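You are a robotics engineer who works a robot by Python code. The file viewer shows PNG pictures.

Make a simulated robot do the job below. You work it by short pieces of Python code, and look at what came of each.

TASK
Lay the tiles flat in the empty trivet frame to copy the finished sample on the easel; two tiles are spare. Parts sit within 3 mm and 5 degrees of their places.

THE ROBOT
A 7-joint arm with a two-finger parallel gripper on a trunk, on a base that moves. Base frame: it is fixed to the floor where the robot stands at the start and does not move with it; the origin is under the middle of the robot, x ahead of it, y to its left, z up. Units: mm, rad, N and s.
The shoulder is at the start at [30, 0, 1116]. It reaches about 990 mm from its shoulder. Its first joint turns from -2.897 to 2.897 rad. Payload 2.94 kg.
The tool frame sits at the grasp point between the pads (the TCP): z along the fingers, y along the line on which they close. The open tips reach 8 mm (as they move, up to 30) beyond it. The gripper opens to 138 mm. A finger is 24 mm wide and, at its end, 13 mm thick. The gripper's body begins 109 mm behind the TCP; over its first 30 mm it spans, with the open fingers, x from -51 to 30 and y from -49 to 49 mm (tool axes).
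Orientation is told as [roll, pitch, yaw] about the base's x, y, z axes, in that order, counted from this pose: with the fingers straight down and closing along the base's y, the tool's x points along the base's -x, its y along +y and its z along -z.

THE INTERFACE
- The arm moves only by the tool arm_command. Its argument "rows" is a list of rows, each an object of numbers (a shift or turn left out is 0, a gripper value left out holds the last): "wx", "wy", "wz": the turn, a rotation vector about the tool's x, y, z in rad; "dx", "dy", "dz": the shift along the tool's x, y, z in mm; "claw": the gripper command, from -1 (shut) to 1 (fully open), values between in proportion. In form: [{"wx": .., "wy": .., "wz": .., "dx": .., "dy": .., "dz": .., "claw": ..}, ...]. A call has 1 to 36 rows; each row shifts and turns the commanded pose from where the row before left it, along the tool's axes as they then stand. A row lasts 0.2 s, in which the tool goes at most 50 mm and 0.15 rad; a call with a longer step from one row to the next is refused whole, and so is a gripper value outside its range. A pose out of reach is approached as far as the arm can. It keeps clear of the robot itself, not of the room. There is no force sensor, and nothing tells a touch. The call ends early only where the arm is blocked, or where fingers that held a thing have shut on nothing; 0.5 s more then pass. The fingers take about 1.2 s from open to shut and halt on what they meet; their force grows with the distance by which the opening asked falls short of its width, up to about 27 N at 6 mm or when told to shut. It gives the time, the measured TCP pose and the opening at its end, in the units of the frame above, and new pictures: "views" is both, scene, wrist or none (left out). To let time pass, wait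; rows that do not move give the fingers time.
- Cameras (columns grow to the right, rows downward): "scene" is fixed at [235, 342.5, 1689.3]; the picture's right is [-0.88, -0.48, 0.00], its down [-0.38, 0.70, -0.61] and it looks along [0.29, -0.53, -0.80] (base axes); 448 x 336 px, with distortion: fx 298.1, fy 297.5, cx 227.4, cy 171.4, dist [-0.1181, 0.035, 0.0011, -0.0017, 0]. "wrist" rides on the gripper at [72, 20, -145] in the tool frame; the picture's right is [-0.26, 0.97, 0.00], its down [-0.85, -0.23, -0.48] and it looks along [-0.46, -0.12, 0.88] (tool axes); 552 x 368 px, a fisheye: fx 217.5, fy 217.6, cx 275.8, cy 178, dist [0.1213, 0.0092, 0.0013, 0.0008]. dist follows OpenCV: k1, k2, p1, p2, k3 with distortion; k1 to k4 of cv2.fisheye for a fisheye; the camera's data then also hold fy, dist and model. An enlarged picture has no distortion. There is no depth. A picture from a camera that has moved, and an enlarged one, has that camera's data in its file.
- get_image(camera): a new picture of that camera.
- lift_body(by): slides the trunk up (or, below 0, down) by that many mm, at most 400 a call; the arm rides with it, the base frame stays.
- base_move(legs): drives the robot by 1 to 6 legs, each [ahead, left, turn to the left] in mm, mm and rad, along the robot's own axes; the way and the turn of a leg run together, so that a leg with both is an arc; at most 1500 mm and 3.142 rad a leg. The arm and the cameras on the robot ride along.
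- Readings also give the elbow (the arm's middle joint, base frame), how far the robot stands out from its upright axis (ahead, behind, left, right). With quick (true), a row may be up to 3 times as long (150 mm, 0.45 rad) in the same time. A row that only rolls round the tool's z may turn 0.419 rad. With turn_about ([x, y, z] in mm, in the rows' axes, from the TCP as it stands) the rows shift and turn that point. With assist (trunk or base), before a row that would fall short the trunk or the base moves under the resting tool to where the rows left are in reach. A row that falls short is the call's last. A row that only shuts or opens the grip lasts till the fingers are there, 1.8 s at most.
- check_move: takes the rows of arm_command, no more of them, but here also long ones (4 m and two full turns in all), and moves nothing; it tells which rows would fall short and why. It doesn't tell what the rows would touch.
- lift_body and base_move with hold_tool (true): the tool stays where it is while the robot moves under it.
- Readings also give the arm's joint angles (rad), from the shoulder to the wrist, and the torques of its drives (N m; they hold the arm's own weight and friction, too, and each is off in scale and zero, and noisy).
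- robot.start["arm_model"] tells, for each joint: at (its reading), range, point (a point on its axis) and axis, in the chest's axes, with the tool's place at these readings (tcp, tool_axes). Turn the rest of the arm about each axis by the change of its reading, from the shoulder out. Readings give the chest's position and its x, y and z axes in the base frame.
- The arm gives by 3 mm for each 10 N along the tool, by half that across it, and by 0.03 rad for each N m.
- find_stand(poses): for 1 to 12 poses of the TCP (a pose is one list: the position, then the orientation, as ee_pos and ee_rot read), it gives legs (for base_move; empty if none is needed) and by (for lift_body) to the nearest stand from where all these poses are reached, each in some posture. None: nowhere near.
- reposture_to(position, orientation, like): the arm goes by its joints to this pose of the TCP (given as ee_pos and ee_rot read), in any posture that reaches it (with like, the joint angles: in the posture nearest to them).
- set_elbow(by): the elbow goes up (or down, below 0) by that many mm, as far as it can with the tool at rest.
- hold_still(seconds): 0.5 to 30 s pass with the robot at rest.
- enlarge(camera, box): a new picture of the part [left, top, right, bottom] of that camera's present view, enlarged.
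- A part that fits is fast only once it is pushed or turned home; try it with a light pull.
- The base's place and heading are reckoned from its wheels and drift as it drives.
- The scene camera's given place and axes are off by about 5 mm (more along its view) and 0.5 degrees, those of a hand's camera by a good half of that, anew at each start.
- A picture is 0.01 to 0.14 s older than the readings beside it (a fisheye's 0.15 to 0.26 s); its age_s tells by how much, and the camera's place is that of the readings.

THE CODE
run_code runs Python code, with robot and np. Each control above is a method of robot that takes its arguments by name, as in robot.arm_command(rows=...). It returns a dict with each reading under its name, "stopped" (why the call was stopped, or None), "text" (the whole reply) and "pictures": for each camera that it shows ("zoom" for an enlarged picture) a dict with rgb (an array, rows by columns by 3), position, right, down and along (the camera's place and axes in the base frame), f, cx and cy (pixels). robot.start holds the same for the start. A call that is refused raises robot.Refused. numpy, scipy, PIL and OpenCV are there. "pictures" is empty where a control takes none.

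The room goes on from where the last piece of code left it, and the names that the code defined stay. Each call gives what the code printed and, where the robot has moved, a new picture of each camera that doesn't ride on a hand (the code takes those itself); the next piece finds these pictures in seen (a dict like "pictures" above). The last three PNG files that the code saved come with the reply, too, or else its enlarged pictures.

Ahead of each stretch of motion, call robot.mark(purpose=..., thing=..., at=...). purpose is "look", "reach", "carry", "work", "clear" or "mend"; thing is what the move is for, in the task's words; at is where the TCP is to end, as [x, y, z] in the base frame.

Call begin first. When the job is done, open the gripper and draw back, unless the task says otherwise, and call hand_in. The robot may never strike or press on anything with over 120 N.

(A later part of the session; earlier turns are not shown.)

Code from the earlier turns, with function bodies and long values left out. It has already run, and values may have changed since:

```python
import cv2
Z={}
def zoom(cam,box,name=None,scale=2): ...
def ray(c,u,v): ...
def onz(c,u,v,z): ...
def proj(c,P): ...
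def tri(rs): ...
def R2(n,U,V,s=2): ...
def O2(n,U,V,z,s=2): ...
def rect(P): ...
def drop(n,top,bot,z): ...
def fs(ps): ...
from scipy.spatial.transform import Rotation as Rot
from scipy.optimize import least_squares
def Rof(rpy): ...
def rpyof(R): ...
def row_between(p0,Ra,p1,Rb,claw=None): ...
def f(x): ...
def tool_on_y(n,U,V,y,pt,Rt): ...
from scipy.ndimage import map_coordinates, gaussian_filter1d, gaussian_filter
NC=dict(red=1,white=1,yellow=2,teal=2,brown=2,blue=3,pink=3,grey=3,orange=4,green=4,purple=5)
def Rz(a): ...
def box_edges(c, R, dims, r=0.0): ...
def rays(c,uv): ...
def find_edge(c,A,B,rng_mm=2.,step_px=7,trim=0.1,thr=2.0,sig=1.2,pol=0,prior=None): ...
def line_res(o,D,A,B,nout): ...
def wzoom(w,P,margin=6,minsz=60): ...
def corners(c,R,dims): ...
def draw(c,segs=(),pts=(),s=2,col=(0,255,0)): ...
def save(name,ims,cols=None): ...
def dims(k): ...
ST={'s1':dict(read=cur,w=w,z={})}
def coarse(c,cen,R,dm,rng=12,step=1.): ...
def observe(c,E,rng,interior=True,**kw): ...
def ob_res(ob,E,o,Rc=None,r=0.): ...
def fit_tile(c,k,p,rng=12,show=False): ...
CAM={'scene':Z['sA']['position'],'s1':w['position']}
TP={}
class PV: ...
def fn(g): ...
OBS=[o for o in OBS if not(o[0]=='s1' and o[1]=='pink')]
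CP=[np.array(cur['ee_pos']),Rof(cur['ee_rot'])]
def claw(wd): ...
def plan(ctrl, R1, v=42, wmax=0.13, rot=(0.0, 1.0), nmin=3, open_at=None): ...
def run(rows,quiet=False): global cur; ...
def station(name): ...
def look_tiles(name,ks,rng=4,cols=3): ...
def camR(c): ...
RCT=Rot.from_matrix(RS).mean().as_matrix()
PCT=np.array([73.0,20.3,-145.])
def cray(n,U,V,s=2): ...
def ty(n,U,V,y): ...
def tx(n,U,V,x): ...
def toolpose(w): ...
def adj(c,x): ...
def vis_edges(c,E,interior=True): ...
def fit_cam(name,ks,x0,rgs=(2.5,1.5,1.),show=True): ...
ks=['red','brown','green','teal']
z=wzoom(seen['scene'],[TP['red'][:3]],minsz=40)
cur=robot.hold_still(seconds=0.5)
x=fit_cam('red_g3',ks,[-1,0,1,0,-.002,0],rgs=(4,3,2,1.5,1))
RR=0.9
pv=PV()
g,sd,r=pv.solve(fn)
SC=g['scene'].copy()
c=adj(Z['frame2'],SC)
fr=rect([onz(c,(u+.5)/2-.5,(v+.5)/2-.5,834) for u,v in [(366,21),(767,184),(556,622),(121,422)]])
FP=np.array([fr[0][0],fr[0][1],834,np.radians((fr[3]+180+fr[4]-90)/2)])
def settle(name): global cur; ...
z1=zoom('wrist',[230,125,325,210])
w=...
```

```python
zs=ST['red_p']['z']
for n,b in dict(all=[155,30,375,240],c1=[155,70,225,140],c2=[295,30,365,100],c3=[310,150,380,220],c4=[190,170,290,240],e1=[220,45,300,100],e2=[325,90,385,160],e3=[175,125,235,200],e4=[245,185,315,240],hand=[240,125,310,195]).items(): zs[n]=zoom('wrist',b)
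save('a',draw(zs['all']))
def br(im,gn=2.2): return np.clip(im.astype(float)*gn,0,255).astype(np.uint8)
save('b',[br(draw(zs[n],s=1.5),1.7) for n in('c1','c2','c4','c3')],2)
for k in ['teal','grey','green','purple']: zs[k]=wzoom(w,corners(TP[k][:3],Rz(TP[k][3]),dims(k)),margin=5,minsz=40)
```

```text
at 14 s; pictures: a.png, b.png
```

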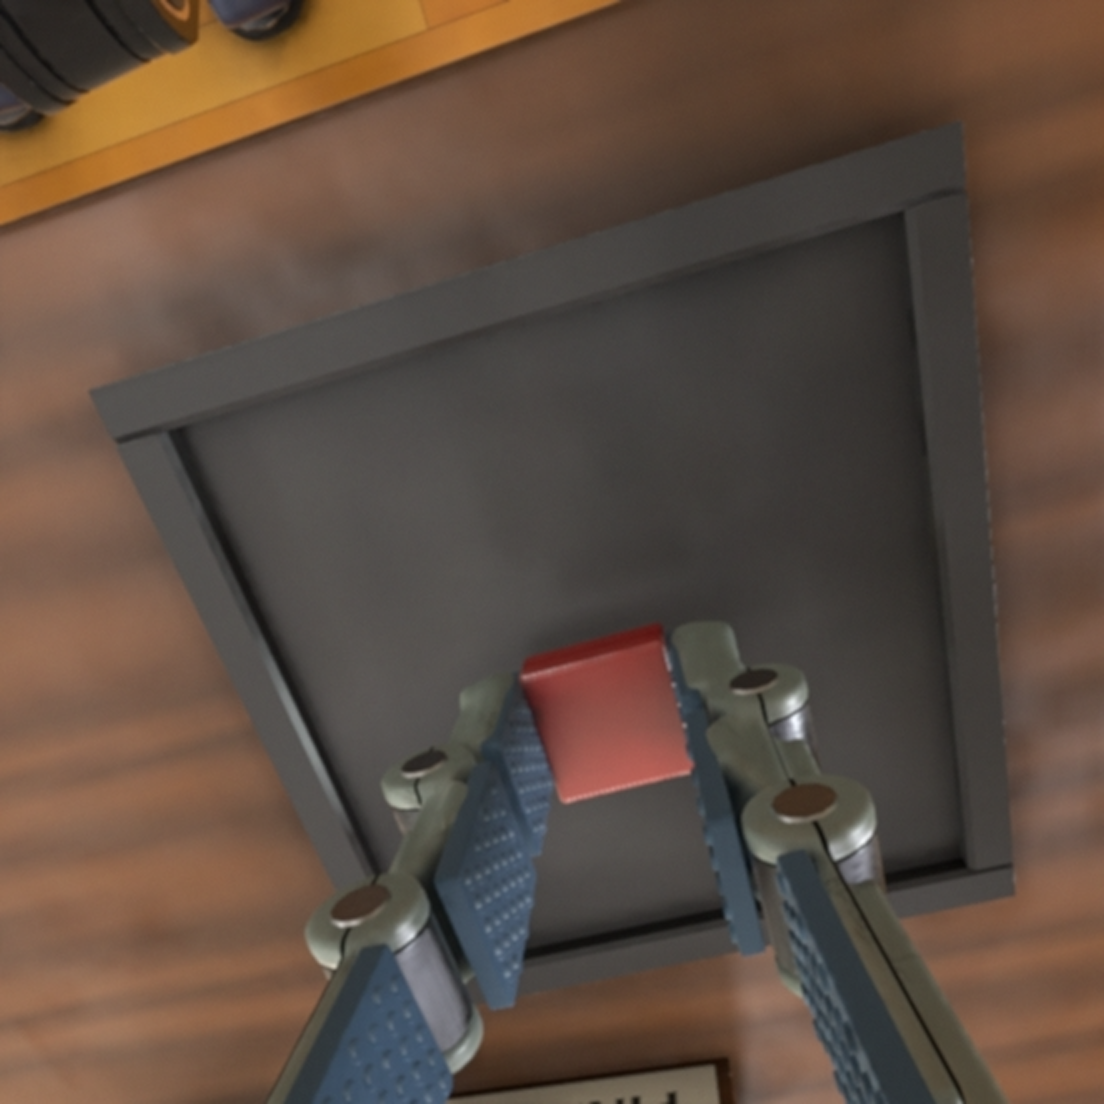

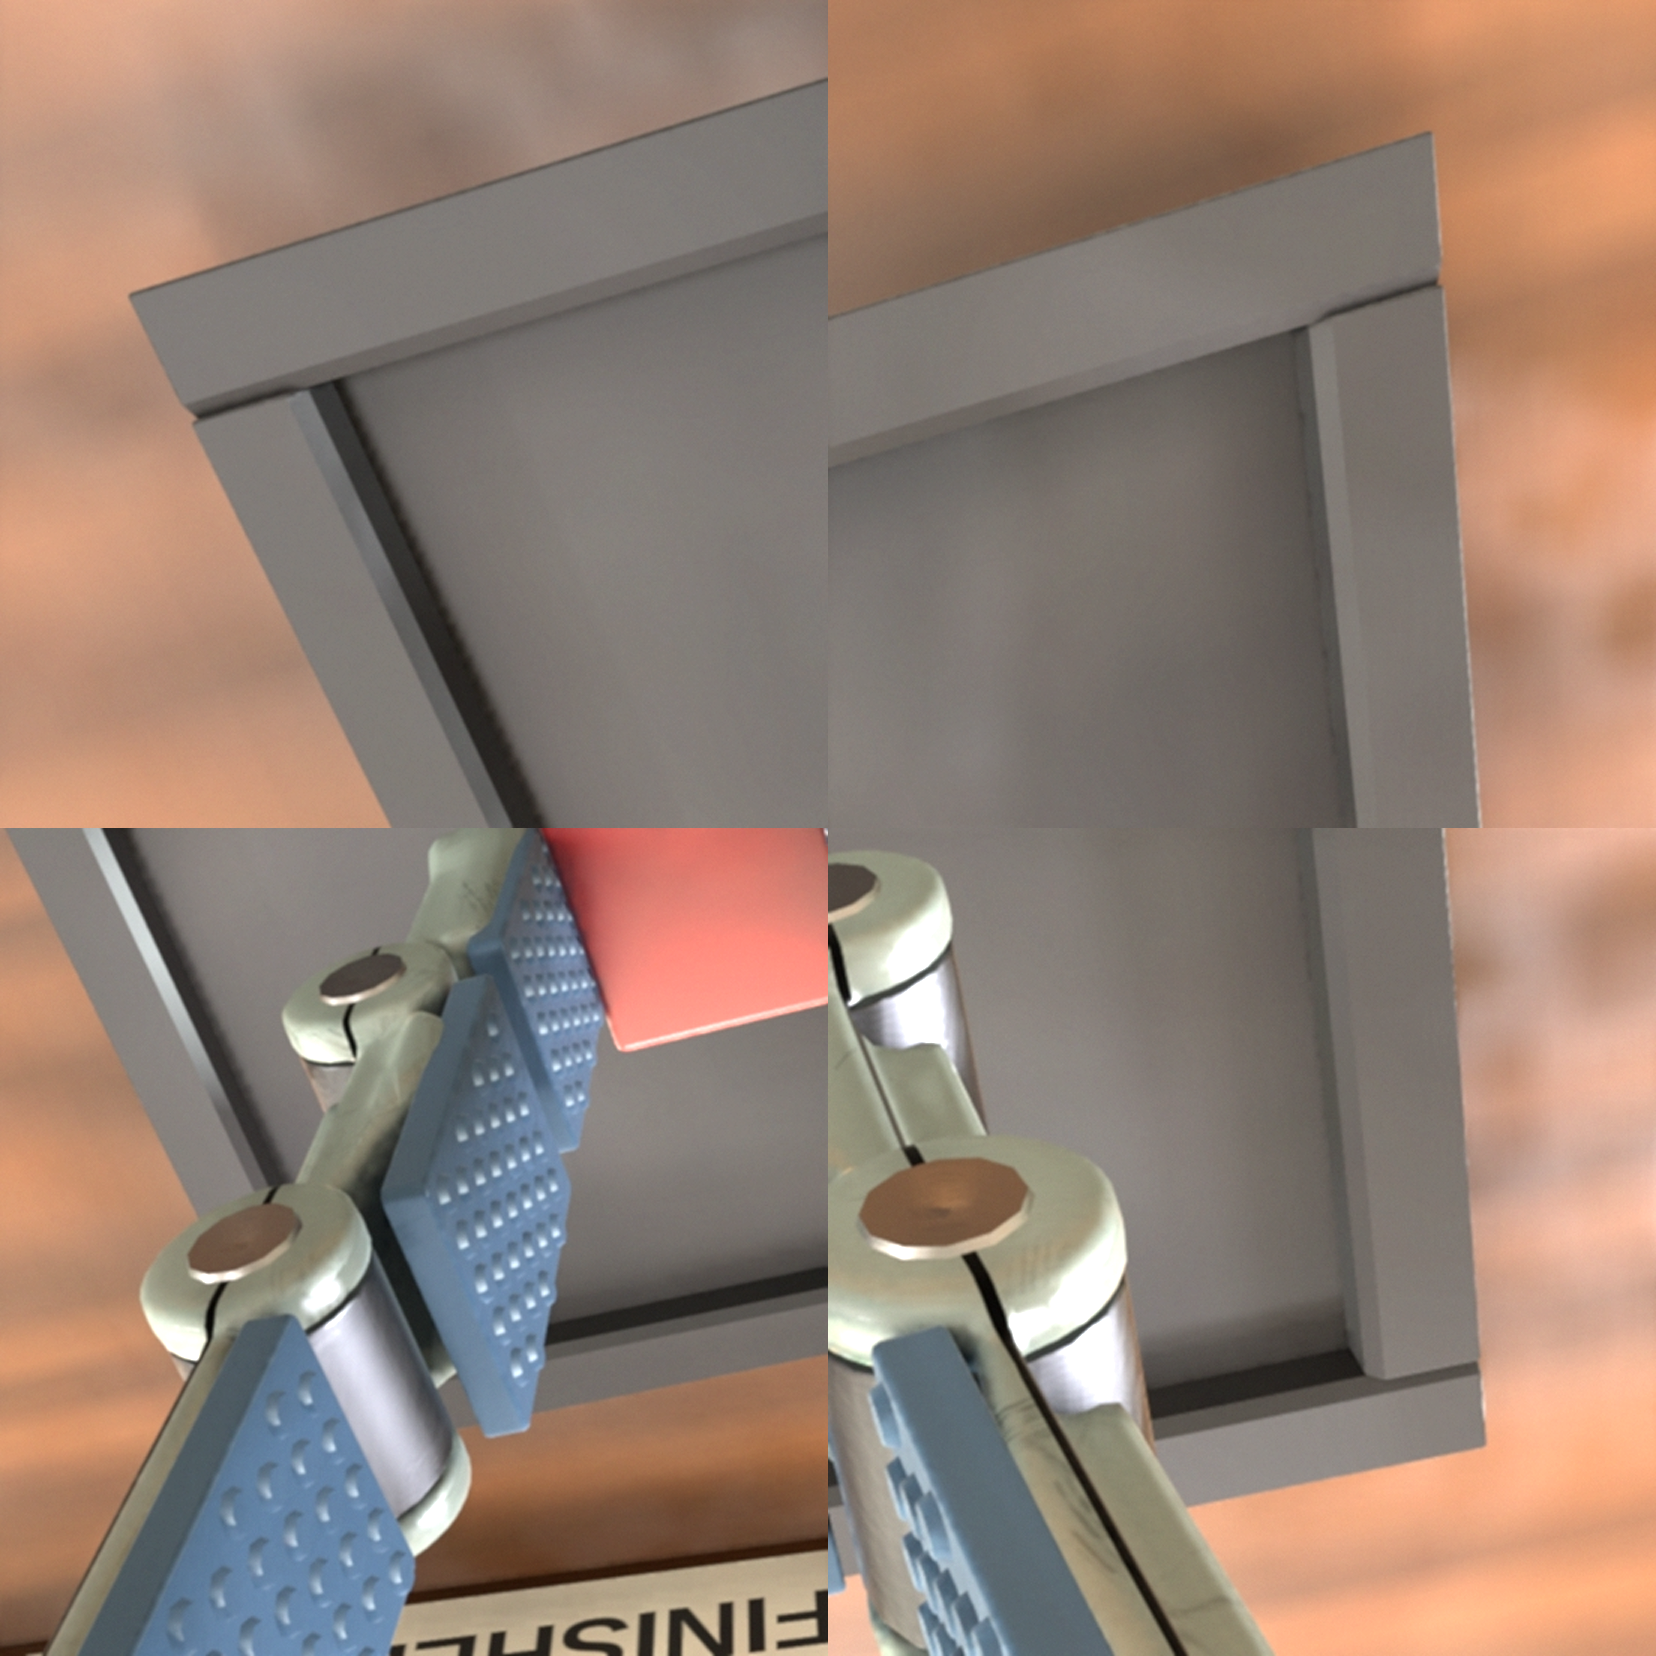

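```python
def sq_edges(F,a,dz):
    R=Rz(F[3]);c=np.array(F[:3])+[0,0,dz];out=[]
    for j in range(4):
        n=R@Rz(j*np.pi/2)[:,0];t=np.cross([0,0,1],n);out.append((c+a*n-a*t,c+a*n+a*t,n,j))   # j:0 far,1 left,2 near,3 right
    return out
def rectify(cs,F,dz=0,half=100,res=0.2,cen=(0,0)):
    n=int(2*half/res);u=(np.arange(n)+.5)*res-half;Y,X=np.meshgrid(-u+cen[1],-u+cen[0])
    P=np.stack([X.ravel(),Y.ravel(),np.full(X.size,dz)],1)@Rz(F[3]).T+F[:3];out=np.zeros((n,n,3),np.uint8)
    for c in cs:
        uv=proj(c,P).reshape(n,n,2).astype(np.float32);Hh,Ww=c['rgb'].shape[:2]
        m=(uv[...,0]>0)&(uv[...,1]>0)&(uv[...,0]<Ww-1)&(uv[...,1]<Hh-1)
        out[m]=cv2.remap(c['rgb'],uv[...,0],uv[...,1],cv2.INTER_CUBIC)[m]
    return out
P=[onz(zs['all'],(u+.5)/2-.5,(v+.5)/2-.5,836) for u,v in[(90,391),(962,122),(1014,894)]];print(P,np.linalg.norm(P[0]-P[1]),np.linalg.norm(P[2]-P[1]))
F=np.r_[(P[0]+P[2])/2,np.arctan2(*(P[2]-P[1])[[1,0]])];AO=np.linalg.norm(P[0]-P[2])/2/2**.5;print(F,AO)
names=['c1','c2','c3','c4','e1','e2','e3','e4']
def obs_sq(cs,F,a,dz,rg,sides=range(4),x=np.zeros(6),**kw):
    ob=[]
    for c in cs:
        for A,B,n,j in sq_edges(F,a,dz):
            if j not in sides: continue
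            uv=find_edge(adj(c,x),A,B,rg,trim=0.01,**kw)
            if len(uv): ob.append(dict(j=j,uv=uv,D=rays(c,uv),c=c))
    return ob
def sq_res(ob,F,a,dz,o,Rc=np.eye(3)):
    E=sq_edges(F,a,dz);return np.concatenate([line_res(o,b['D']@Rc.T,*E[b['j']][:3]) for b in ob])
cs=[zs[n] for n in names];x=np.zeros(6)
for rg in(1.5,.8):
    ob=obs_sq(cs,F,AO,0,rg,x=x)
    s=least_squares(lambda x:sq_res(ob,F,AO,0,w['position']+x[:3],Rot.from_rotvec(x[3:]).as_matrix()),x,loss='cauchy',f_scale=.1,x_scale=[1,1,1,.005,.005,.005]);x=s.x
    print(x[:3],x[3:]*1000,np.median(np.abs(s.fun)),len(s.fun))
FOB={'red_p':ob}
im=rectify([adj(zs['all'],x)],F,res=.2);save('a',br(im,1.5))
# brightness profiles across each wall, on the plane of the rim top
import io
def prof(c,F,j,ts,rr=np.arange(68,90,.05)):
    n=Rz(F[3]+j*np.pi/2)[:,0];t=np.cross([0,0,1],n)
    P=F[:3]+rr[:,None,None]*n+np.array(ts)[None,:,None]*t;uv=proj(c,P.reshape(-1,3)).reshape(len(rr),-1,2)
    ok=((uv>1)&(uv<np.array(c['rgb'].shape[1::-1])-2)).all((0,2))
    pr=np.stack([map_coordinates(c['rgb'][...,ch].astype(float),[uv[:,ok,1],uv[:,ok,0]],order=1).mean(1) for ch in range(3)],1)
    d=gaussian_filter1d(pr,2,axis=0,order=1)*20;gm=np.linalg.norm(d,axis=1)
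    pk=[(round(rr[i],2),int(gm[i]*np.sign(d[i].sum()))) for i in range(1,len(rr)-1) if gm[i]>gm[i-1] and gm[i]>gm[i+1] and gm[i]>7]
    o=c['position']-F[:3];print('side',j,'cam r,h',(o@n).round(1),o[2].round(1),ok.sum(),[(float(a),b) for a,b in pk])
prof(adj(zs['e4'],x),F,0,np.arange(-25,15,.5));prof(adj(zs['c2'],x),F,1,np.arange(-70,-40,.5));prof(adj(zs['e1'],x),F,2,np.arange(-15,15,.5));prof(adj(zs['c1'],x),F,3,np.arange(-70,-45,.5));prof(adj(zs['e3'],x),F,3,np.arange(-20,10,.5))
print(prof(adj(Z['frame2'],SC),FP,3,np.arange(-50,50,1.)),prof(adj(Z['frame2'],SC),FP,0,np.arange(-50,50,1.)))
```

```text
[array([443.452,  19.221, 836.   ]), array([426.437, 189.68 , 836.   ]), array([597.138, 206.566, 836.   ])] 171.30593726844614 171.53372984093932
[520.295 112.893 836.      0.099] 85.67184869807087
[ 1.464  0.948 -0.366] [-2.976  5.293 -0.843] 0.04569085227434131 728
[ 1.44   0.974 -0.379] [-3.085  5.173 -0.854] 0.04563877956899936 719
side 0 cam r,h -76.5 198.3 80 [(70.1, -65), (73.9, 100), (76.55, 69), (85.75, 63)]
code21:41: RuntimeWarning: Mean of empty slice.
  pr=np.stack([map_coordinates(c['rgb'][...,ch].astype(float),[uv[:,ok,1],uv[:,ok,0]],order=1).mean(1) for ch in range(3)],1)
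numpy/_core/_methods.py:136: RuntimeWarning: invalid value encountered in divide
  ret = um.true_divide(
side 1 cam r,h 20.9 198.3 0 []
side 2 cam r,h 76.5 198.3 60 [(74.2, -15), (76.15, 67), (85.35, -81), (85.7, 95)]
side 3 cam r,h -20.9 198.3 50 [(70.85, -57), (71.85, 30), (74.2, 136), (76.45, 50), (85.75, 79)]
side 3 cam r,h -20.9 198.3 60 [(70.8, -46), (74.1, 307), (76.4, -139), (85.65, 59)]
side 3 cam r,h -249.9 862.6 100 [(69.85, -10), (73.5, -52), (75.05, 225), (77.25, -127), (78.45, 19), (86.5, -12)]
side 0 cam r,h -262.6 862.6 100 [(69.65, -8), (73.95, -46), (75.9, 59), (76.95, -16), (78.05, 55), (79.2, -8), (87.6, 17)]
None None
at 14 s; pictures: a.png
```

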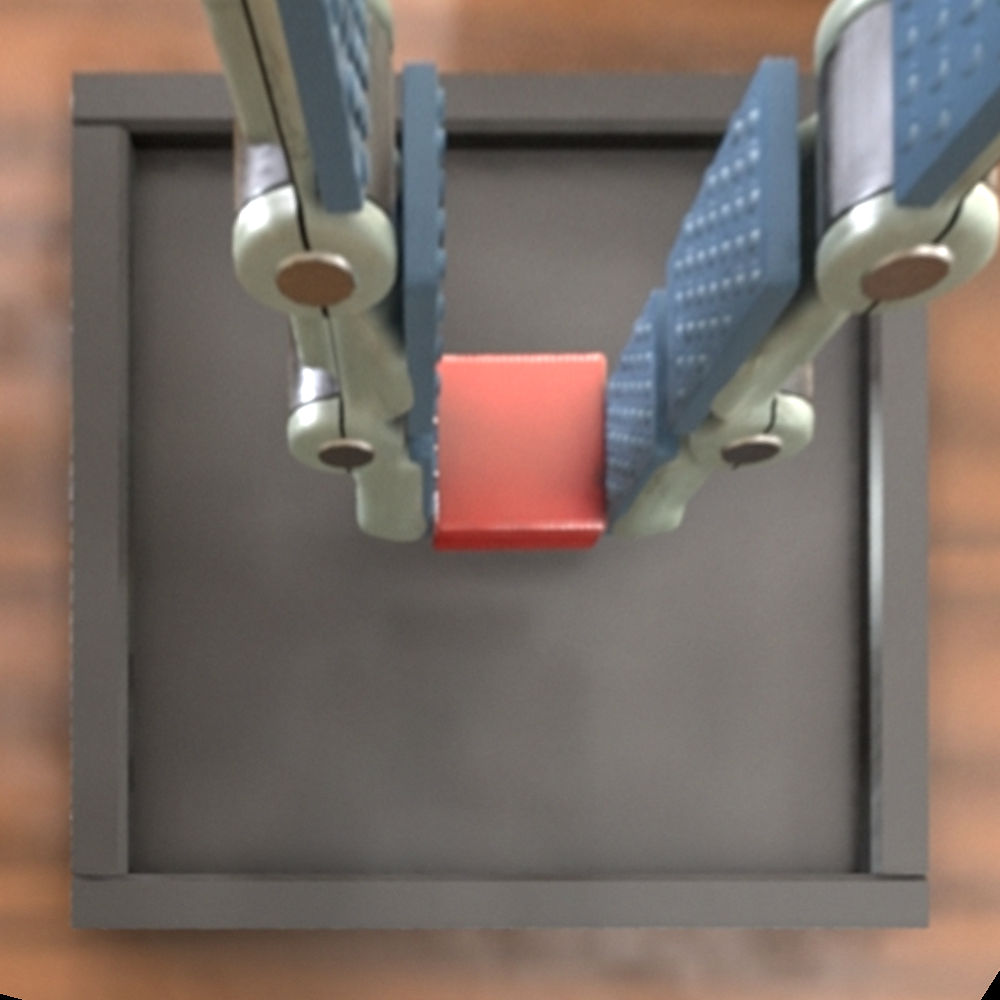

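```python
# scale of the frame from the sample: seams and outer edge
c=Z['easel2']
seams=[((-45,-72),(-45,72)),((-15,-42),(-15,42)),((15,-12),(15,42)),((45,-42),(45,72)),((-42,45),(42,45)),((-12,15),(12,15)),((-12,-15),(42,-15)),((-42,-45),(72,-45))]
xe=np.r_[729.38,27.35,934.82,np.radians([49.79,-.96,-89.69])]
def E3(x,p,z=0): return Rot.from_euler('xyz',x[3:6]).as_matrix()@np.array([p[0],p[1],z])+x[:3]
for it in range(2):
    so=[rays(c,find_edge(c,E3(xe,a),E3(xe,b),2.5,step_px=3,sig=1.5)) for a,b in seams]
    s=least_squares(lambda x:np.concatenate([line_res(c['position'],D,E3(x,a),E3(x,b),np.array([1.,1,1])) for D,(a,b) in zip(so,seams)]),xe,loss='cauchy',f_scale=.3,x_scale=[1,1,1,.01,.01,.01]);xe=s.x
print(xe[:3],np.degrees(xe[3:]),np.median(np.abs(s.fun)))
Re=Rot.from_euler('xyz',xe[3:]).as_matrix()
for p in [(168,297),(455,8),(706,272),(477,563)]:
    o,d=R2('easel2',*p);o=Re.T@(o-xe[:3]);d=Re.T@d;print(o+d*(-5.2-o[2])/d[2])
# held tile, in tool frame
def toolcam(c):
    c2=dict(c);c2['position']=PCT.copy();c2['right'],c2['down'],c2['along']=RCT.T;return c2
def Rh(h): return Rot.from_rotvec([h[3],h[4],0]).as_matrix()@Rz(h[5])@np.diag([1.,-1,-1])
def fit_hand(cs,k,h0,sig=(9,9,9,.2,.2,.2),rgs=(1.5,1,.7),skip=lambda i:False):
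    cs=[toolcam(c) for c in cs];h0=np.array(h0,float);h=h0.copy()
    for rg in rgs:
        obs=[[b for b in observe(c,box_edges(h[:3],Rh(h),dims(k),RR*.3),rg) if not skip(b['id'])] for c in cs];ob=sum(obs,[])
        f=lambda h:ob_res(ob,box_edges(h[:3],Rh(h),dims(k),RR),PCT,r=RR)
        for it in range(4):
            W=1/np.sqrt(1+(f(h)/(.2 if it else 1))**2)/0.8
            h=least_squares(lambda h:np.r_[f(h)*W,(h-h0)/sig],h,x_scale=[1,1,1,.01,.01,.01]).x
    print('hand',k,h[:3],np.degrees(h[3:]),np.median(np.abs(f(h))).round(3))
    return h,[draw(c,vis_edges(c,box_edges(h[:3],Rh(h),dims(k),RR*.3)),np.vstack([b['uv'] for b in o]+[np.zeros((0,2))]),s=1.5) for c,o in zip(cs,obs)]
sk=lambda i:i[0]==0 and i[1]==-1
h1,i1=fit_hand([z1],'red',[-1,0,21.7,0,0,0],skip=sk)
h2,i2=fit_hand([zs['hand']],'red',[-1,0,21.7,0,0,0],skip=sk)
h1,i1=fit_hand([z1],'red',[-1,0,22.3,0,0,0],sig=(9,9,.1,.003,.003,.2),skip=sk)
h2,i2=fit_hand([zs['hand']],'red',[-1,0,22.3,0,0,0],sig=(9,9,.1,.003,.003,.2),skip=sk)
save('a',i1+i2)
Tg,Rg=toolpose(adj(ST['red_g3']['w'],g['red_g3']));print('at grasp',Rg.T@(TP['red'][:3]-Tg))
```

```text
[723.579  31.209 944.195] [ 50.816   0.99  -87.313] 0.207731400344903
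[-87.708  86.866  -5.2  ]
[88.249 81.733 -5.2  ]
[ 87.69  -88.012  -5.2  ]
[-85.552 -83.96   -5.2  ]
hand red [-1.676 -0.399 22.362] [-0.938 -1.966 -0.752] 0.026
hand red [-2.294 -0.482 22.73 ] [-0.209  1.695 -0.367] 0.01
hand red [-1.875 -0.31  22.298] [-0.    -0.01  -0.486] 0.049
hand red [-1.925 -0.413 22.305] [ 0.     0.009 -0.46 ] 0.117
at grasp [-1.657  0.331 22.241]
at 14 s; pictures: a.png
```

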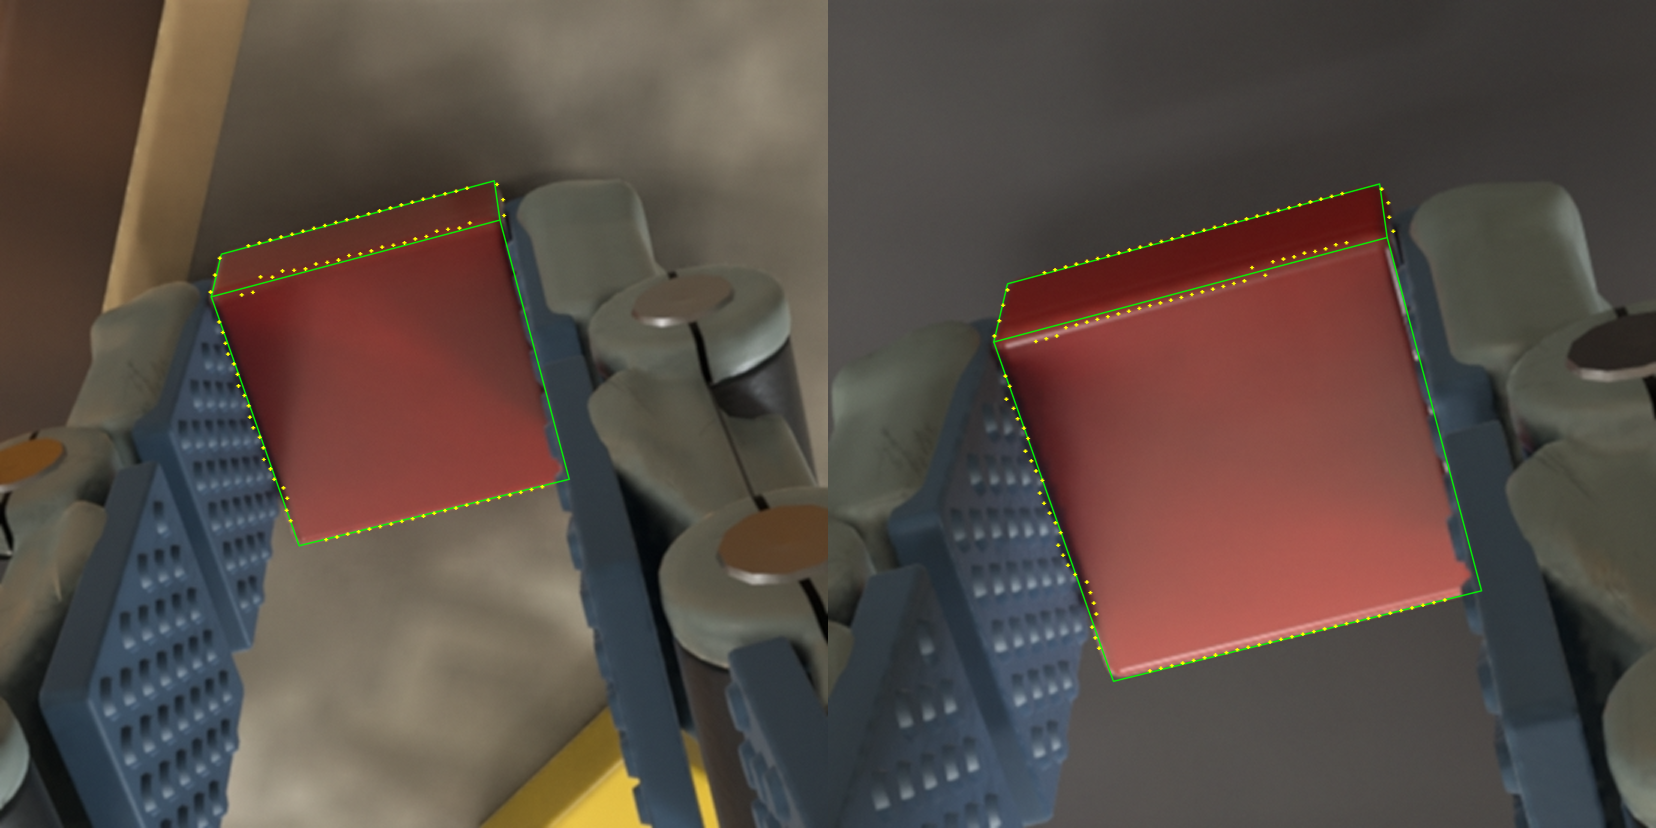

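```python
import warnings;warnings.filterwarnings('ignore')
rr=np.arange(70,92,.05)
for n,j,ts in [('fA',0,np.arange(-70,-30)),('fA',3,np.arange(30,70)),('fB',3,np.arange(-70,-30)),('fB',2,np.arange(40,70)),('fC',2,np.arange(-70,-40)),('fC',1,np.arange(40,70)),('s_frA',0,np.arange(-60,60)),('s_frA',3,np.arange(-60,60)),('s_frB',2,np.arange(-60,60)),('s_frB',1,np.arange(-60,60))]:
    print(n,end=' ');prof(adj(Z[n],SC),FP,j,ts,rr)
save('a',br(rectify([adj(Z[n],SC) for n in('frame2','s_frA','s_frB','fA','fB','fC')],FP),1.6))
xx=fit_cam('red_p',['teal','grey','green'],np.zeros(6),rgs=(4,3,2,1.5,1))
```

```text
fA side 0 cam r,h -262.6 862.6 40 [(73.4, -57), (75.4, 65), (77.55, 75), (87.0, 68), (87.7, -8)]
fA side 3 cam r,h -249.9 862.6 40 [(70.45, -7), (71.95, -26), (72.95, -21), (74.3, -27), (75.0, 373), (75.75, -30), (76.4, 18), (77.15, -237), (77.9, 18), (86.6, 36)]
fB side 3 cam r,h -249.9 862.6 40 [(71.8, -33), (72.75, -20), (74.15, -17), (74.85, 250), (75.6, -17), (76.25, 8), (77.0, -116), (77.7, 9), (86.45, 50)]
fB side 2 cam r,h 262.6 862.6 27 [(76.05, -12), (77.2, 38), (86.25, 11), (86.9, -113), (87.55, 8), (88.05, -25), (88.6, 17), (89.4, 43), (90.3, 26)]
fC side 2 cam r,h 262.6 862.6 27 [(75.8, -20), (77.0, 41), (86.1, 24), (86.7, -138), (87.3, 11), (87.85, -27), (88.35, 18), (89.2, 48), (89.95, 29), (90.25, 31)]
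fC side 1 cam r,h 249.9 862.6 27 [(76.35, -11), (77.6, 44), (86.85, 13), (87.3, -63), (87.9, 7), (88.55, -35), (89.0, 28), (89.55, -87), (90.15, 13)]
s_frA side 0 cam r,h -262.6 862.6 120 [(73.65, -46), (75.7, 64), (76.7, -12), (77.8, 63), (87.4, 21)]
s_frA side 3 cam r,h -249.9 862.6 120 [(70.55, -13), (73.0, -41), (73.9, -25), (74.95, 269), (75.9, -21), (77.15, -149), (78.15, 16), (86.45, -15)]
s_frB side 2 cam r,h 262.6 862.6 120 [(77.0, 32), (85.75, 15), (86.65, -102), (87.9, -13), (89.05, 54), (91.4, 8)]
s_frB side 1 cam r,h 249.9 862.6 120 [(76.15, 11), (77.4, 36), (86.5, 29), (87.2, -49), (88.15, -16), (88.65, 15), (89.35, -91), (90.15, 15), (91.55, 10)]
red_p [ 1.343 -1.522 -2.168] [-8.653  3.743 -3.421] 0.18773145576342132
at 14 s; pictures: a.png, o.png
```

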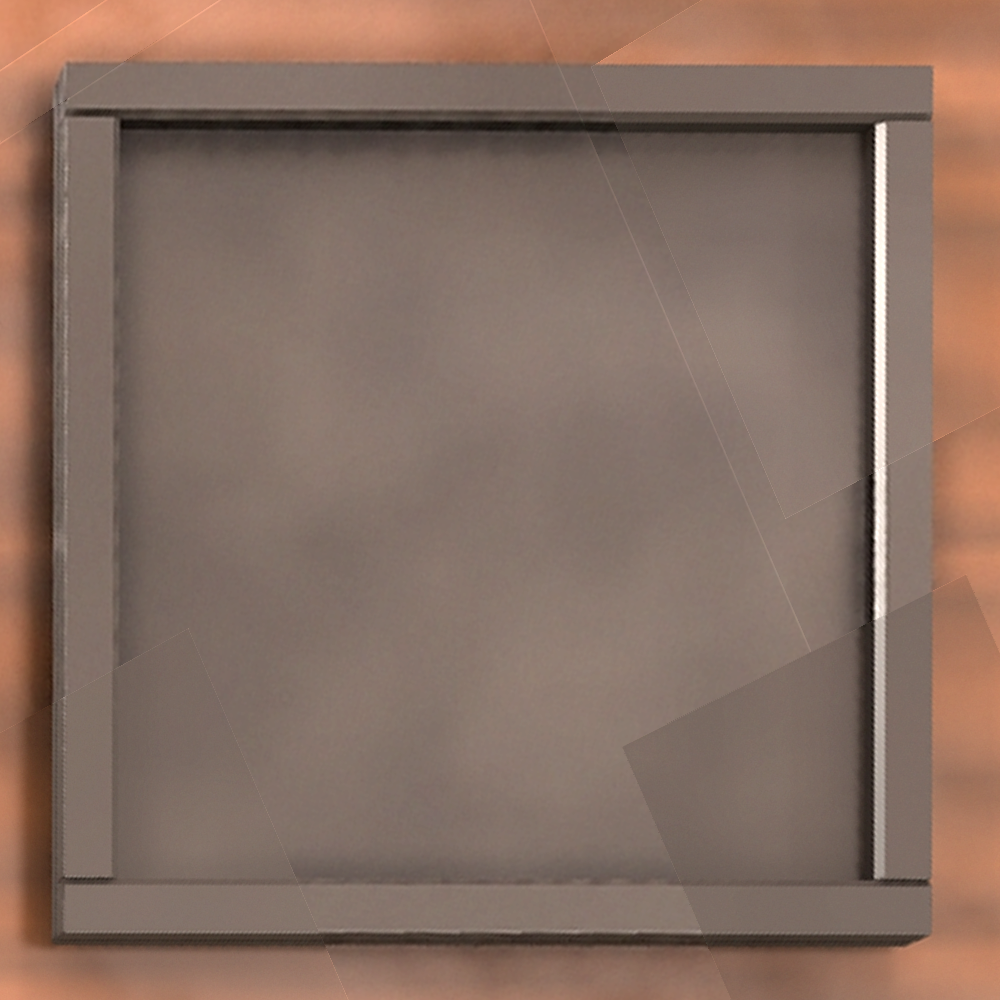

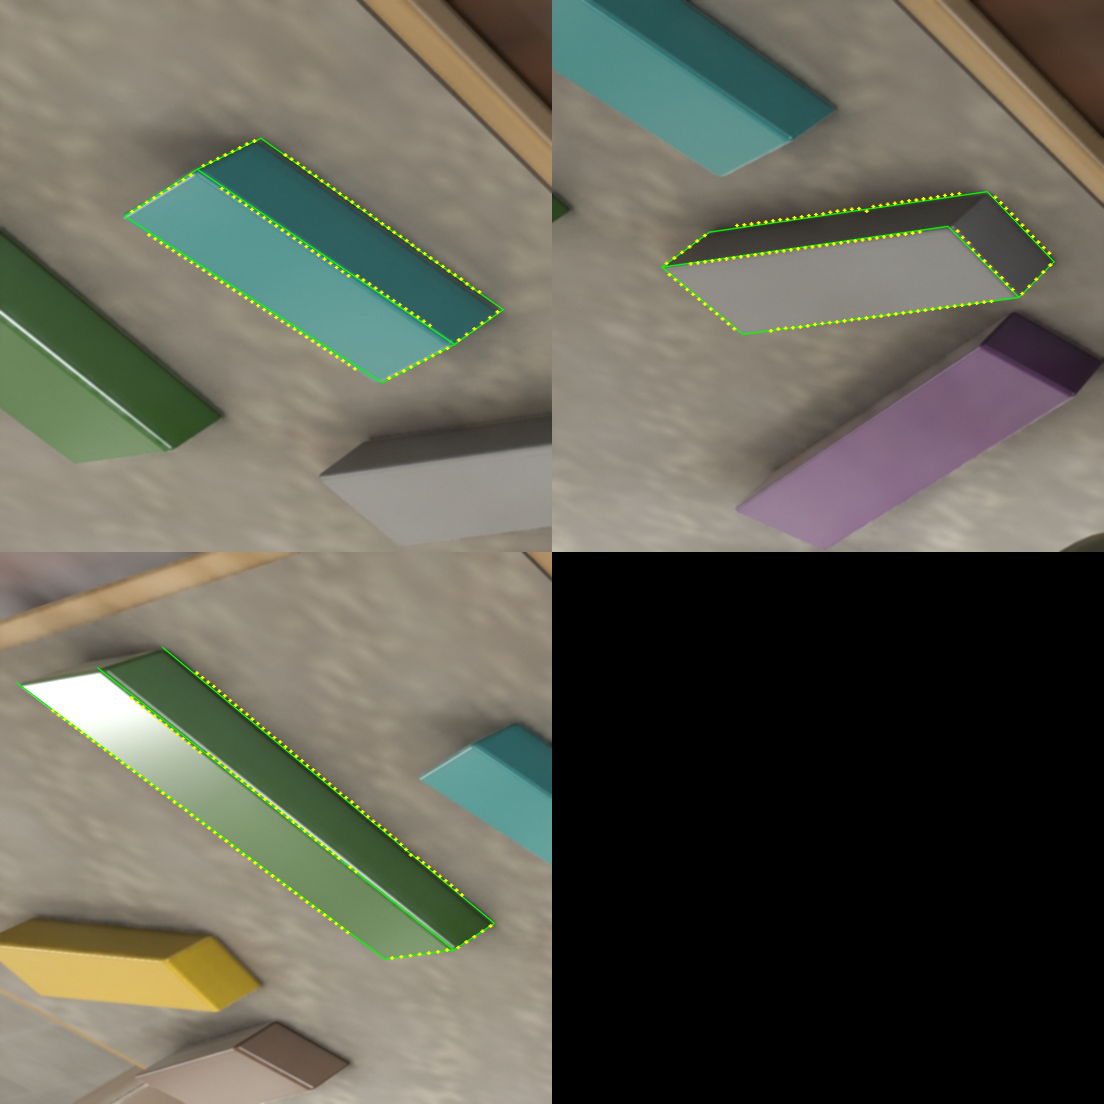

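```python
OBS[:]=[o for o in OBS if o[0]!='red_p']
AO=86.75;HW=6.5;CELL,GAP,TH=30.,0.6,12.
FW=np.array([519.3,112.2,834.,0.0995])   # frame (rim top) in robot readings, nominal
GOAL=dict(red=(0,0,0),white=(30,0,0),yellow=(15,-30,0),teal=(-30,-15,90),blue=(0,30,0),pink=(60,0,90),orange=(15,-60,0),green=(-60,-15,90),purple=(0,60,0))
def f2w(p,z=0): return FW[:3]+Rz(FW[3])@np.array([p[0],p[1],z])
def w2f(P): return Rz(FW[3]).T@(np.array(P)-FW[:3])
def frame_zooms(w):
    cs=[]
    for a in(-1,0,1):
        for b in(-1,0,1):
            if a or b:
                uv=proj(w,f2w((a*80,b*80)))[0]
                if 20<uv[0]<532 and 5<uv[1]<290: cs.append(wzoom(w,[f2w((a*76,b*76))],minsz=76))
    return cs
def table_mask(ob,x,cs):
    # keep outline points with grey on the inside and wood on the outside
    out=[];E=sq_edges(FW,AO,0)
    for b in ob:
        c=adj(b['c'],x);P=np.array([onz(c,u,v,FW[2]) for u,v in b['uv']]);n=E[b['j']][2];col=[]
        for d in(-2.5,-6,2.5):
            uv=np.round(proj(c,P+d*n)).astype(int);col.append(c['rgb'][np.clip(uv[:,1],0,c['rgb'].shape[0]-1),np.clip(uv[:,0],0,c['rgb'].shape[1]-1)].astype(float))
        i1,i2,o=col
        m=(np.ptp(i1,axis=1)<.2*i1.mean(1)+2)&(np.abs(i1-i2).max(1)<14)&(i1[:,0]>=i1[:,1]-3)&(o[:,0]>=o[:,1]+1)
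        if m.sum()>1: out.append(dict(j=b['j'],uv=b['uv'][m],D=b['D'][m],c=b['c']))
    return out
def fit_frame(name,x0=np.zeros(6),rgs=(4,2,.8,.6)):
    w=ST[name]['w'];cs=ST[name].get('fz') or frame_zooms(w);ST[name]['fz']=cs;x=np.array(x0,float)
    for rg in rgs:
        ob=table_mask(obs_sq(cs,FW,AO,0,rg,x=x),x,cs)
        f=lambda x:sq_res(ob,FW,AO,0,w['position']+x[:3],Rot.from_rotvec(x[3:]).as_matrix())
        for it in range(4):
            W=1/np.sqrt(1+(f(x)/(.12 if it>1 else rg/2))**2)/0.6
            s=least_squares(lambda x:np.r_[f(x)*W,x/[4,4,3,.004,.004,.006]],x,x_scale=[1,1,1,.005,.005,.005]);x=s.x
    print('frame fit',x[:3],x[3:]*1000,'res',np.median(np.abs(f(x))).round(3),'n',[sum(len(b['uv']) for b in ob if b['j']==j) for j in range(4)])
    ST[name]['x']=x;FOB[name]=ob;return x
def held_in_frame(name,k,h):
    T,R=toolpose(adj(ST[name]['w'],ST[name]['x']));P=w2f(T+R@h[:3]);Rf=Rz(FW[3]).T@R@Rh(h)
    per=90 if NC[k]==1 else 180
    yaw=(np.degrees(np.arctan2(Rf[1,0],Rf[0,0]))-GOAL[k][2]+per/2)%per-per/2
    print('held',k,'off goal',P[:2]-GOAL[k][:2],'yaw %.2f'%yaw,'above floor %.2f'%(P[2]-TH+HW),'normal',Rf[:2,2])
    return P,yaw,Rf
def move_held(name,k,h,targets,dyaw=0.,v=12,level=False,extra=()):
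    # targets: (dx,dy off goal, height above floor)
    P,yaw,Rf=held_in_frame(name,k,h)
    dR=Rz(np.radians(dyaw-yaw))
    if level: dR=Rot.from_rotvec(np.cross(Rz(FW[3])@Rf[:,2],[0,0,1])).as_matrix()@dR
    R1=dR@CP[1];c0=CP[0]+CP[1]@h[:3]
    pts=[c0+Rz(FW[3])@(np.array([GOAL[k][0]+a,GOAL[k][1]+b,TH-HW+c])-P)-R1@h[:3] for a,b,c in targets]
    rows,ps,Rs=plan(pts,R1,v=v,nmin=2)
    robot.mark(purpose='carry',thing=k+' tile',at=[float(x) for x in ps[-1]])
    return run(rows+list(extra))
fit_frame('red_p');hh=h2
move_held('red_p','red',hh,[(0,0,10),(0,0,1.5)])
w=settle('red_q');fit_frame('red_q');held_in_frame('red_q','red',hh)
z=wzoom(seen['scene'],[f2w((0,0))],minsz=40);save('s',draw(z))
```

```text
frame fit [-1.042  0.062  0.029] [-1.96   3.197  0.727] res 0.066 n [92, 166, 173, 142]
held red off goal [-2.871  0.065] yaw 0.87 above floor 28.01 normal [0.    0.004]
stopped None | t 14.9 pos [519.2, 111.6, 863.2] rot [-0.005, -0.002, 0.088] w 29.5 | err [-0.98   0.996 -0.29 ] [-0.005 -0.002 -0.003]
  q [-0.859, 0.723, -0.194, 1.667, 0.176, 0.77, 0.606] tau [-0.18, -18.75, -1.46, -5.08, -0.07, -0.03, 0.03] chest [131.9, -279.6, 1115.1] elbow [313.1, -62.4, 1365.2]
settled [519.3, 111.7, 863.2] [-0.005, -0.004, 0.088] 29.5
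cam in tool [  73.148   21.54  -145.303]
frame fit [0.247 0.194 0.329] [-2.304  3.921 -1.184] res 0.047 n [105, 168, 175, 139]
held red off goal [1.078 0.277] yaw -0.19 above floor 1.59 normal [0.002 0.006]
at 15 s; pictures: scene, s.png
```

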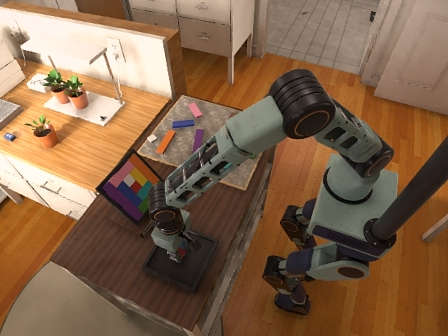

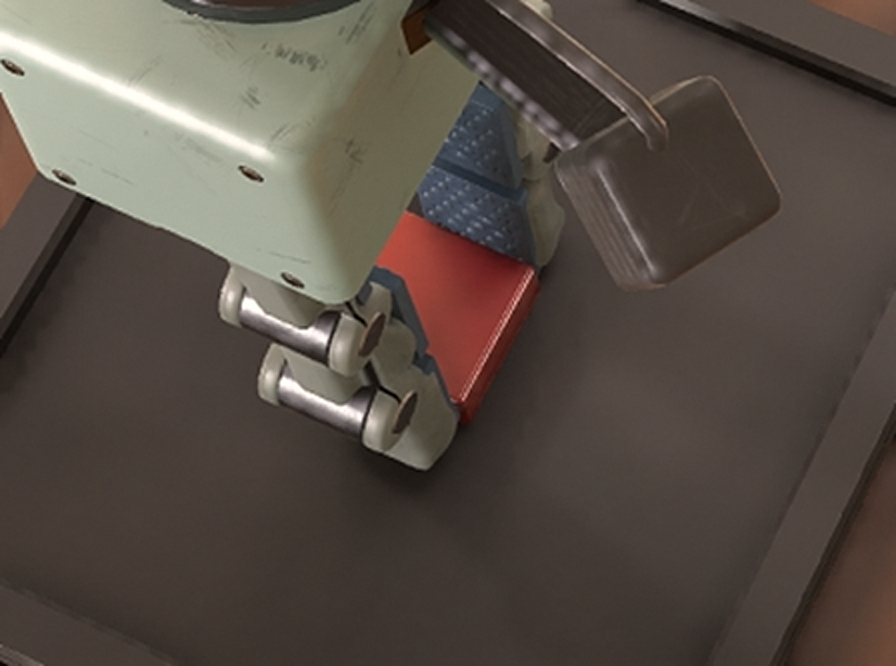

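```python
move_held('red_q','red',hh,[(0,0,-0.3)])
w=settle('red_r');fit_frame('red_r')
zh=zoom('wrist',[240,125,310,195]);hh2,i2=fit_hand([zh],'red',hh,sig=(9,9,.1,.003,.003,.2),skip=sk)
held_in_frame('red_r','red',hh2);
```

```text
held red off goal [1.078 0.277] yaw -0.19 above floor 1.59 normal [0.002 0.006]
stopped None | t 15.8 pos [519.3, 111.7, 863.2] rot [-0.002, -0.005, 0.087] w 29.5 | err [0.166 1.486 1.599] [-0.002 -0.005 -0.007]
  q [-0.86, 0.721, -0.194, 1.67, 0.176, 0.766, 0.606] tau [-0.86, -16.78, -1.27, -3.29, -0.09, 0.31, 0.0] chest [131.8, -279.6, 1115.2] elbow [313.1, -62.4, 1365.2]
settled [519.2, 111.6, 863.2] [-0.002, -0.005, 0.087] 29.5
cam in tool [  73.178   20.107 -146.008]
frame fit [-0.101  2.052 -0.556] [-3.372  3.139 -1.625] res 0.043 n [107, 168, 176, 141]
hand red [-1.883 -0.407 22.309] [ 0.     0.015 -0.436] 0.113
held red off goal [0.974 0.306] yaw -0.21 above floor 1.57 normal [0.    0.006]
at 16 s; pictures: scene, 137_zoom.png, 138_zoom.png, 139_zoom.png
```

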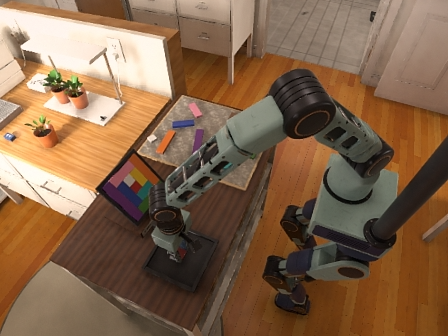

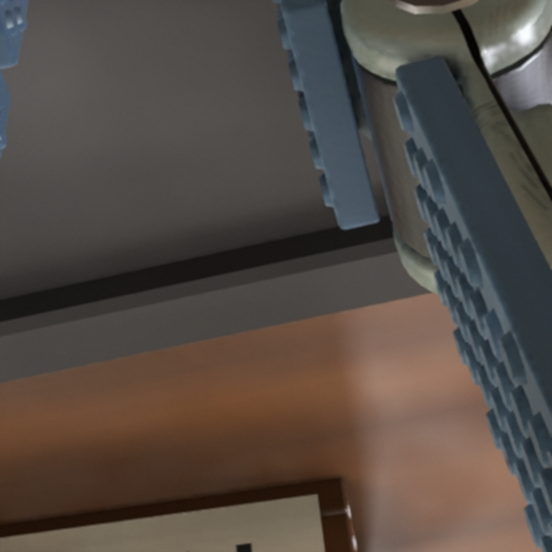

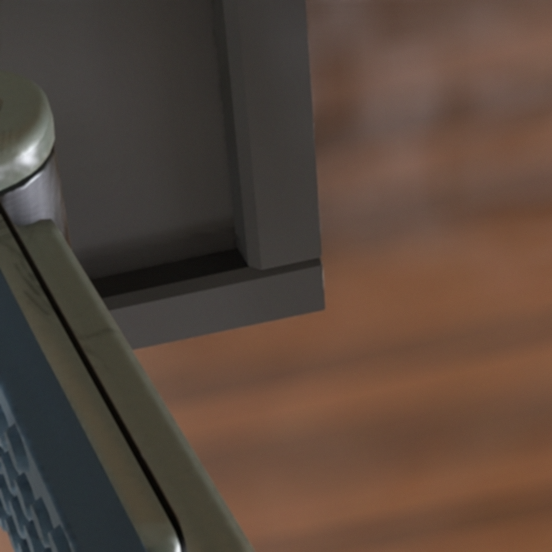

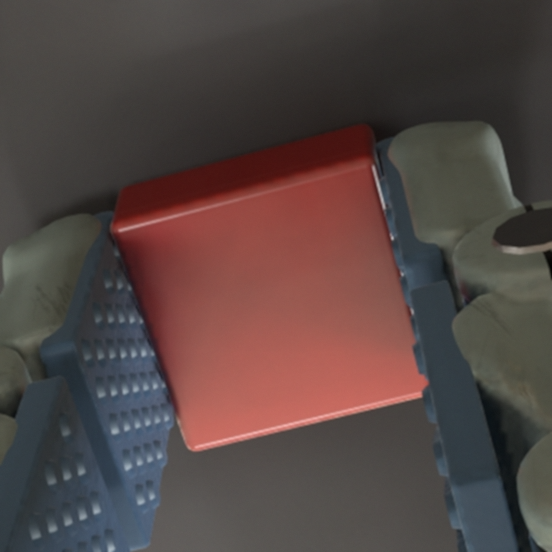

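```python
robot.mark(purpose='clear',thing='red tile',at=[cur['ee_pos'][0],cur['ee_pos'][1],900.])
run([dict(claw=claw(45))])
w=station('red_s');fit_frame('red_s')
zh=zoom('wrist',[240,125,310,195]);hh3,i2=fit_hand([zh],'red',hh,sig=(9,9,9,.003,.003,.2))
held_in_frame('red_s','red',hh3);save('a',i2)
```

```text
stopped None | t 16.9 pos [517.9, 111.8, 862.3] rot [-0.004, 0.003, 0.089] w 44.7 | err [-1.234  1.586  0.699] [-0.004  0.003 -0.005]
  q [-0.857, 0.726, -0.19, 1.667, 0.178, 0.771, 0.604] tau [-0.29, -19.41, -1.57, -4.85, -0.1, 0.05, 0.01] chest [131.9, -279.5, 1115.0] elbow [319.0, -62.2, 1361.4]
cam in tool [  72.716   20.832 -144.367]
frame fit [-0.096  0.946 -0.401] [-3.721  2.432 -1.058] res 0.054 n [120, 170, 174, 122]
hand red [-3.036 -0.442 21.021] [-0.005  0.01  -0.45 ] 0.097
held red off goal [ 1.048 -0.242] yaw -0.16 above floor 0.51 normal [0.008 0.009]
at 17 s; pictures: scene, a.png
```

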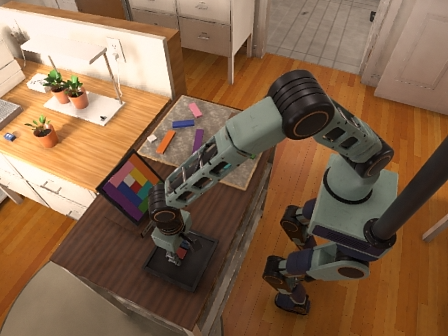

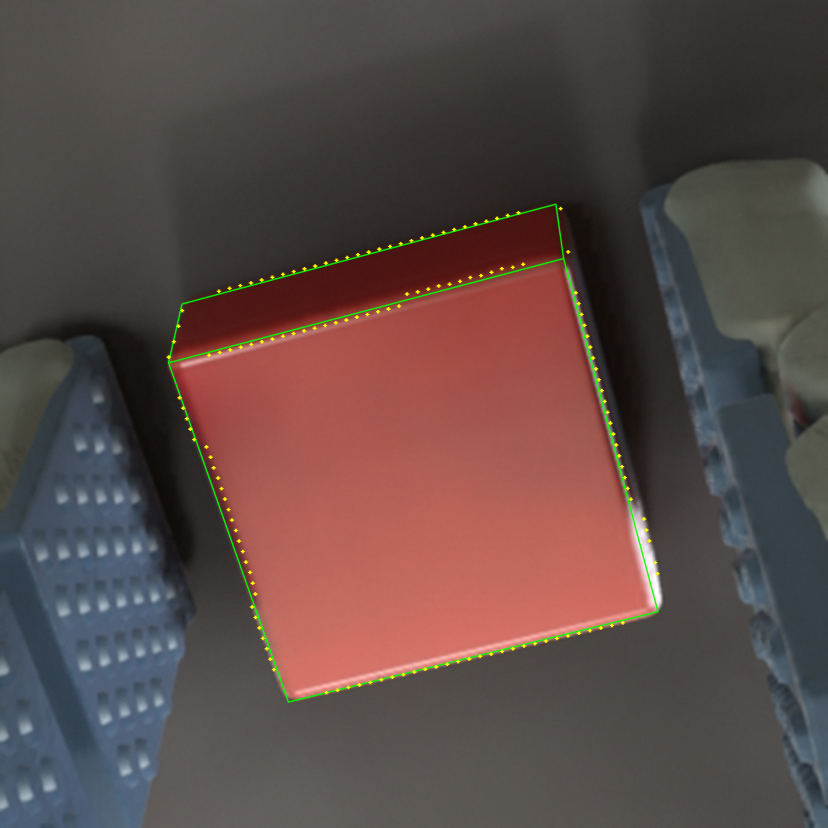

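```python
HW=5.0
PL={'red':np.array([0.6,-0.1,-0.16])}  # offsets from goal: x,y,yaw deg
OFF=np.array([1.3,-1.6,-0.3])   # commanded minus read
def tipz(wd): return 30-22*(1-np.sqrt(1-(wd/2/119.)**2))/(1-np.sqrt(1-(69/119.)**2))
print([round(tipz(a),1) for a in(29,45,59,89,119,138)])
def grasp_pose(k,yaw,depth,wd,pitch=0,p=None):
    p=TP[k] if p is None else p
    R=Rof([0,pitch,yaw]);return p[:3]-[0,0,depth]-R@np.array([0,0,tipz(wd)]),R
gp,gR=grasp_pose('white',TP['white'][3]-np.pi,7,29.4,-0.14)
hv=gp+OFF+[0,0,32]
rows,ps,Rs=plan([CP[0]+[0,0,70],[590,-190,945],hv+[-10,0,45],hv],gR,rot=(.15,.85),v=45)
print(len(rows),robot.check_move(rows=rows)['text']);print(ps.round(0))
print(robot.check_move(rows=rows+[dict(dz=34.)])['text'])
```

```text
[np.float64(29.1), np.float64(27.9), np.float64(26.3), np.float64(21.4), np.float64(14.1), np.float64(8.0)]
20 every row is in reach
[[ 519.  110.  862.]
 [ 519.  110.  865.]
 [ 520.  108.  876.]
 [ 521.  101.  893.]
 [ 526.   82.  910.]
 [ 533.   53.  924.]
 [ 542.   14.  933.]
 [ 552.  -29.  938.]
 [ 564.  -72.  940.]
 [ 582. -112.  941.]
 [ 608. -148.  942.]
 [ 642. -177.  943.]
 [ 682. -196.  942.]
 [ 726. -207.  942.]
 [ 770. -212.  940.]
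 [ 810. -217.  935.]
 [ 842. -221.  928.]
 [ 866. -223.  918.]
 [ 880. -225.  906.]
 [ 886. -225.  896.]
 [ 887. -225.  893.]]
every row is in reach
at 17 s; pictures: scene
```

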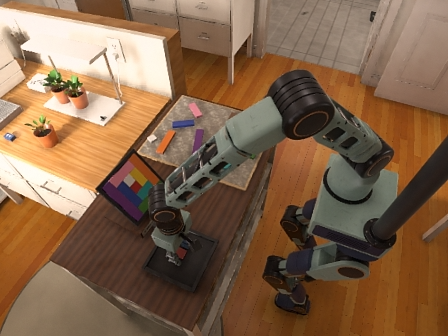

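```python
robot.mark(purpose='reach',thing='white tile',at=[float(x) for x in gp])
run(rows);w=settle('white_h');save('w',draw(w))
o=look_tiles('white_h',['white','orange','blue','purple','grey','teal'],rng=5)
```

```text
stopped None | t 21.3 pos [882.6, -225.2, 891.4] rot [-0.004, -0.14, -0.335] w 44.7 | err [-4.073  0.133 -1.267] [-0.004 -0.     0.003]
  q [-0.101, 1.18, -0.354, 0.696, 0.288, 1.171, 0.328] tau [-0.83, -25.61, -2.4, -6.16, -0.11, -0.23, -0.04] chest [131.8, -279.1, 1116.5] elbow [504.7, -212.2, 1221.8]
settled [882.5, -225.1, 891.8] [-0.004, -0.142, -0.333] 44.7
cam in tool [  71.73    21.027 -146.308]
white [ 893.492 -227.321  839.161] 160.76 [ 4.289 -2.244  0.     0.002] 0.14
orange [ 830.31  -238.664  839.161] 101.39 [-0.07  -0.621  0.     0.001] 0.09
blue [ 829.478 -355.796  839.161] -142.97 [ 0.395 -0.838  0.     0.001] 0.2
purple [ 716.863 -291.174  839.161] 116.03 [1.388 0.145 0.    0.006] 0.1
grey [ 641.498 -251.775  839.161] 91.58 [ 2.085 -0.206  0.    -0.003] 0.12
Traceback (most recent call last):
  File "code28", line 4, in <module>
    o=look_tiles('white_h',['white','orange','blue','purple','grey','teal'],rng=5)
  File "code14", line 5, in look_tiles
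    p=TP[k];z=wzoom(w,corners(p[:3],Rz(p[3]),dims(k)),margin=9);ST[name]['z'][k]=z
              ~~~~~^^^^^^^^^^^^^^^^^^^^^^^^^^^^^^^^^^^^^^^^^^^^
  File "code11", line 50, in wzoom
    return robot.enlarge(camera='wrist' if w.get('model')=='fisheye' else 'scene',box=b)['pictures']['zoom']
           ~~~~~~~~~~~~~^^^^^^^^^^^^^^^^^^^^^^^^^^^^^^^^^^^^^^^^^^^^^^^^^^^^^^^^^^^^^^^^
Refused: -75 is not a number from 0 to 368
at 22 s; pictures: scene, w.png
```

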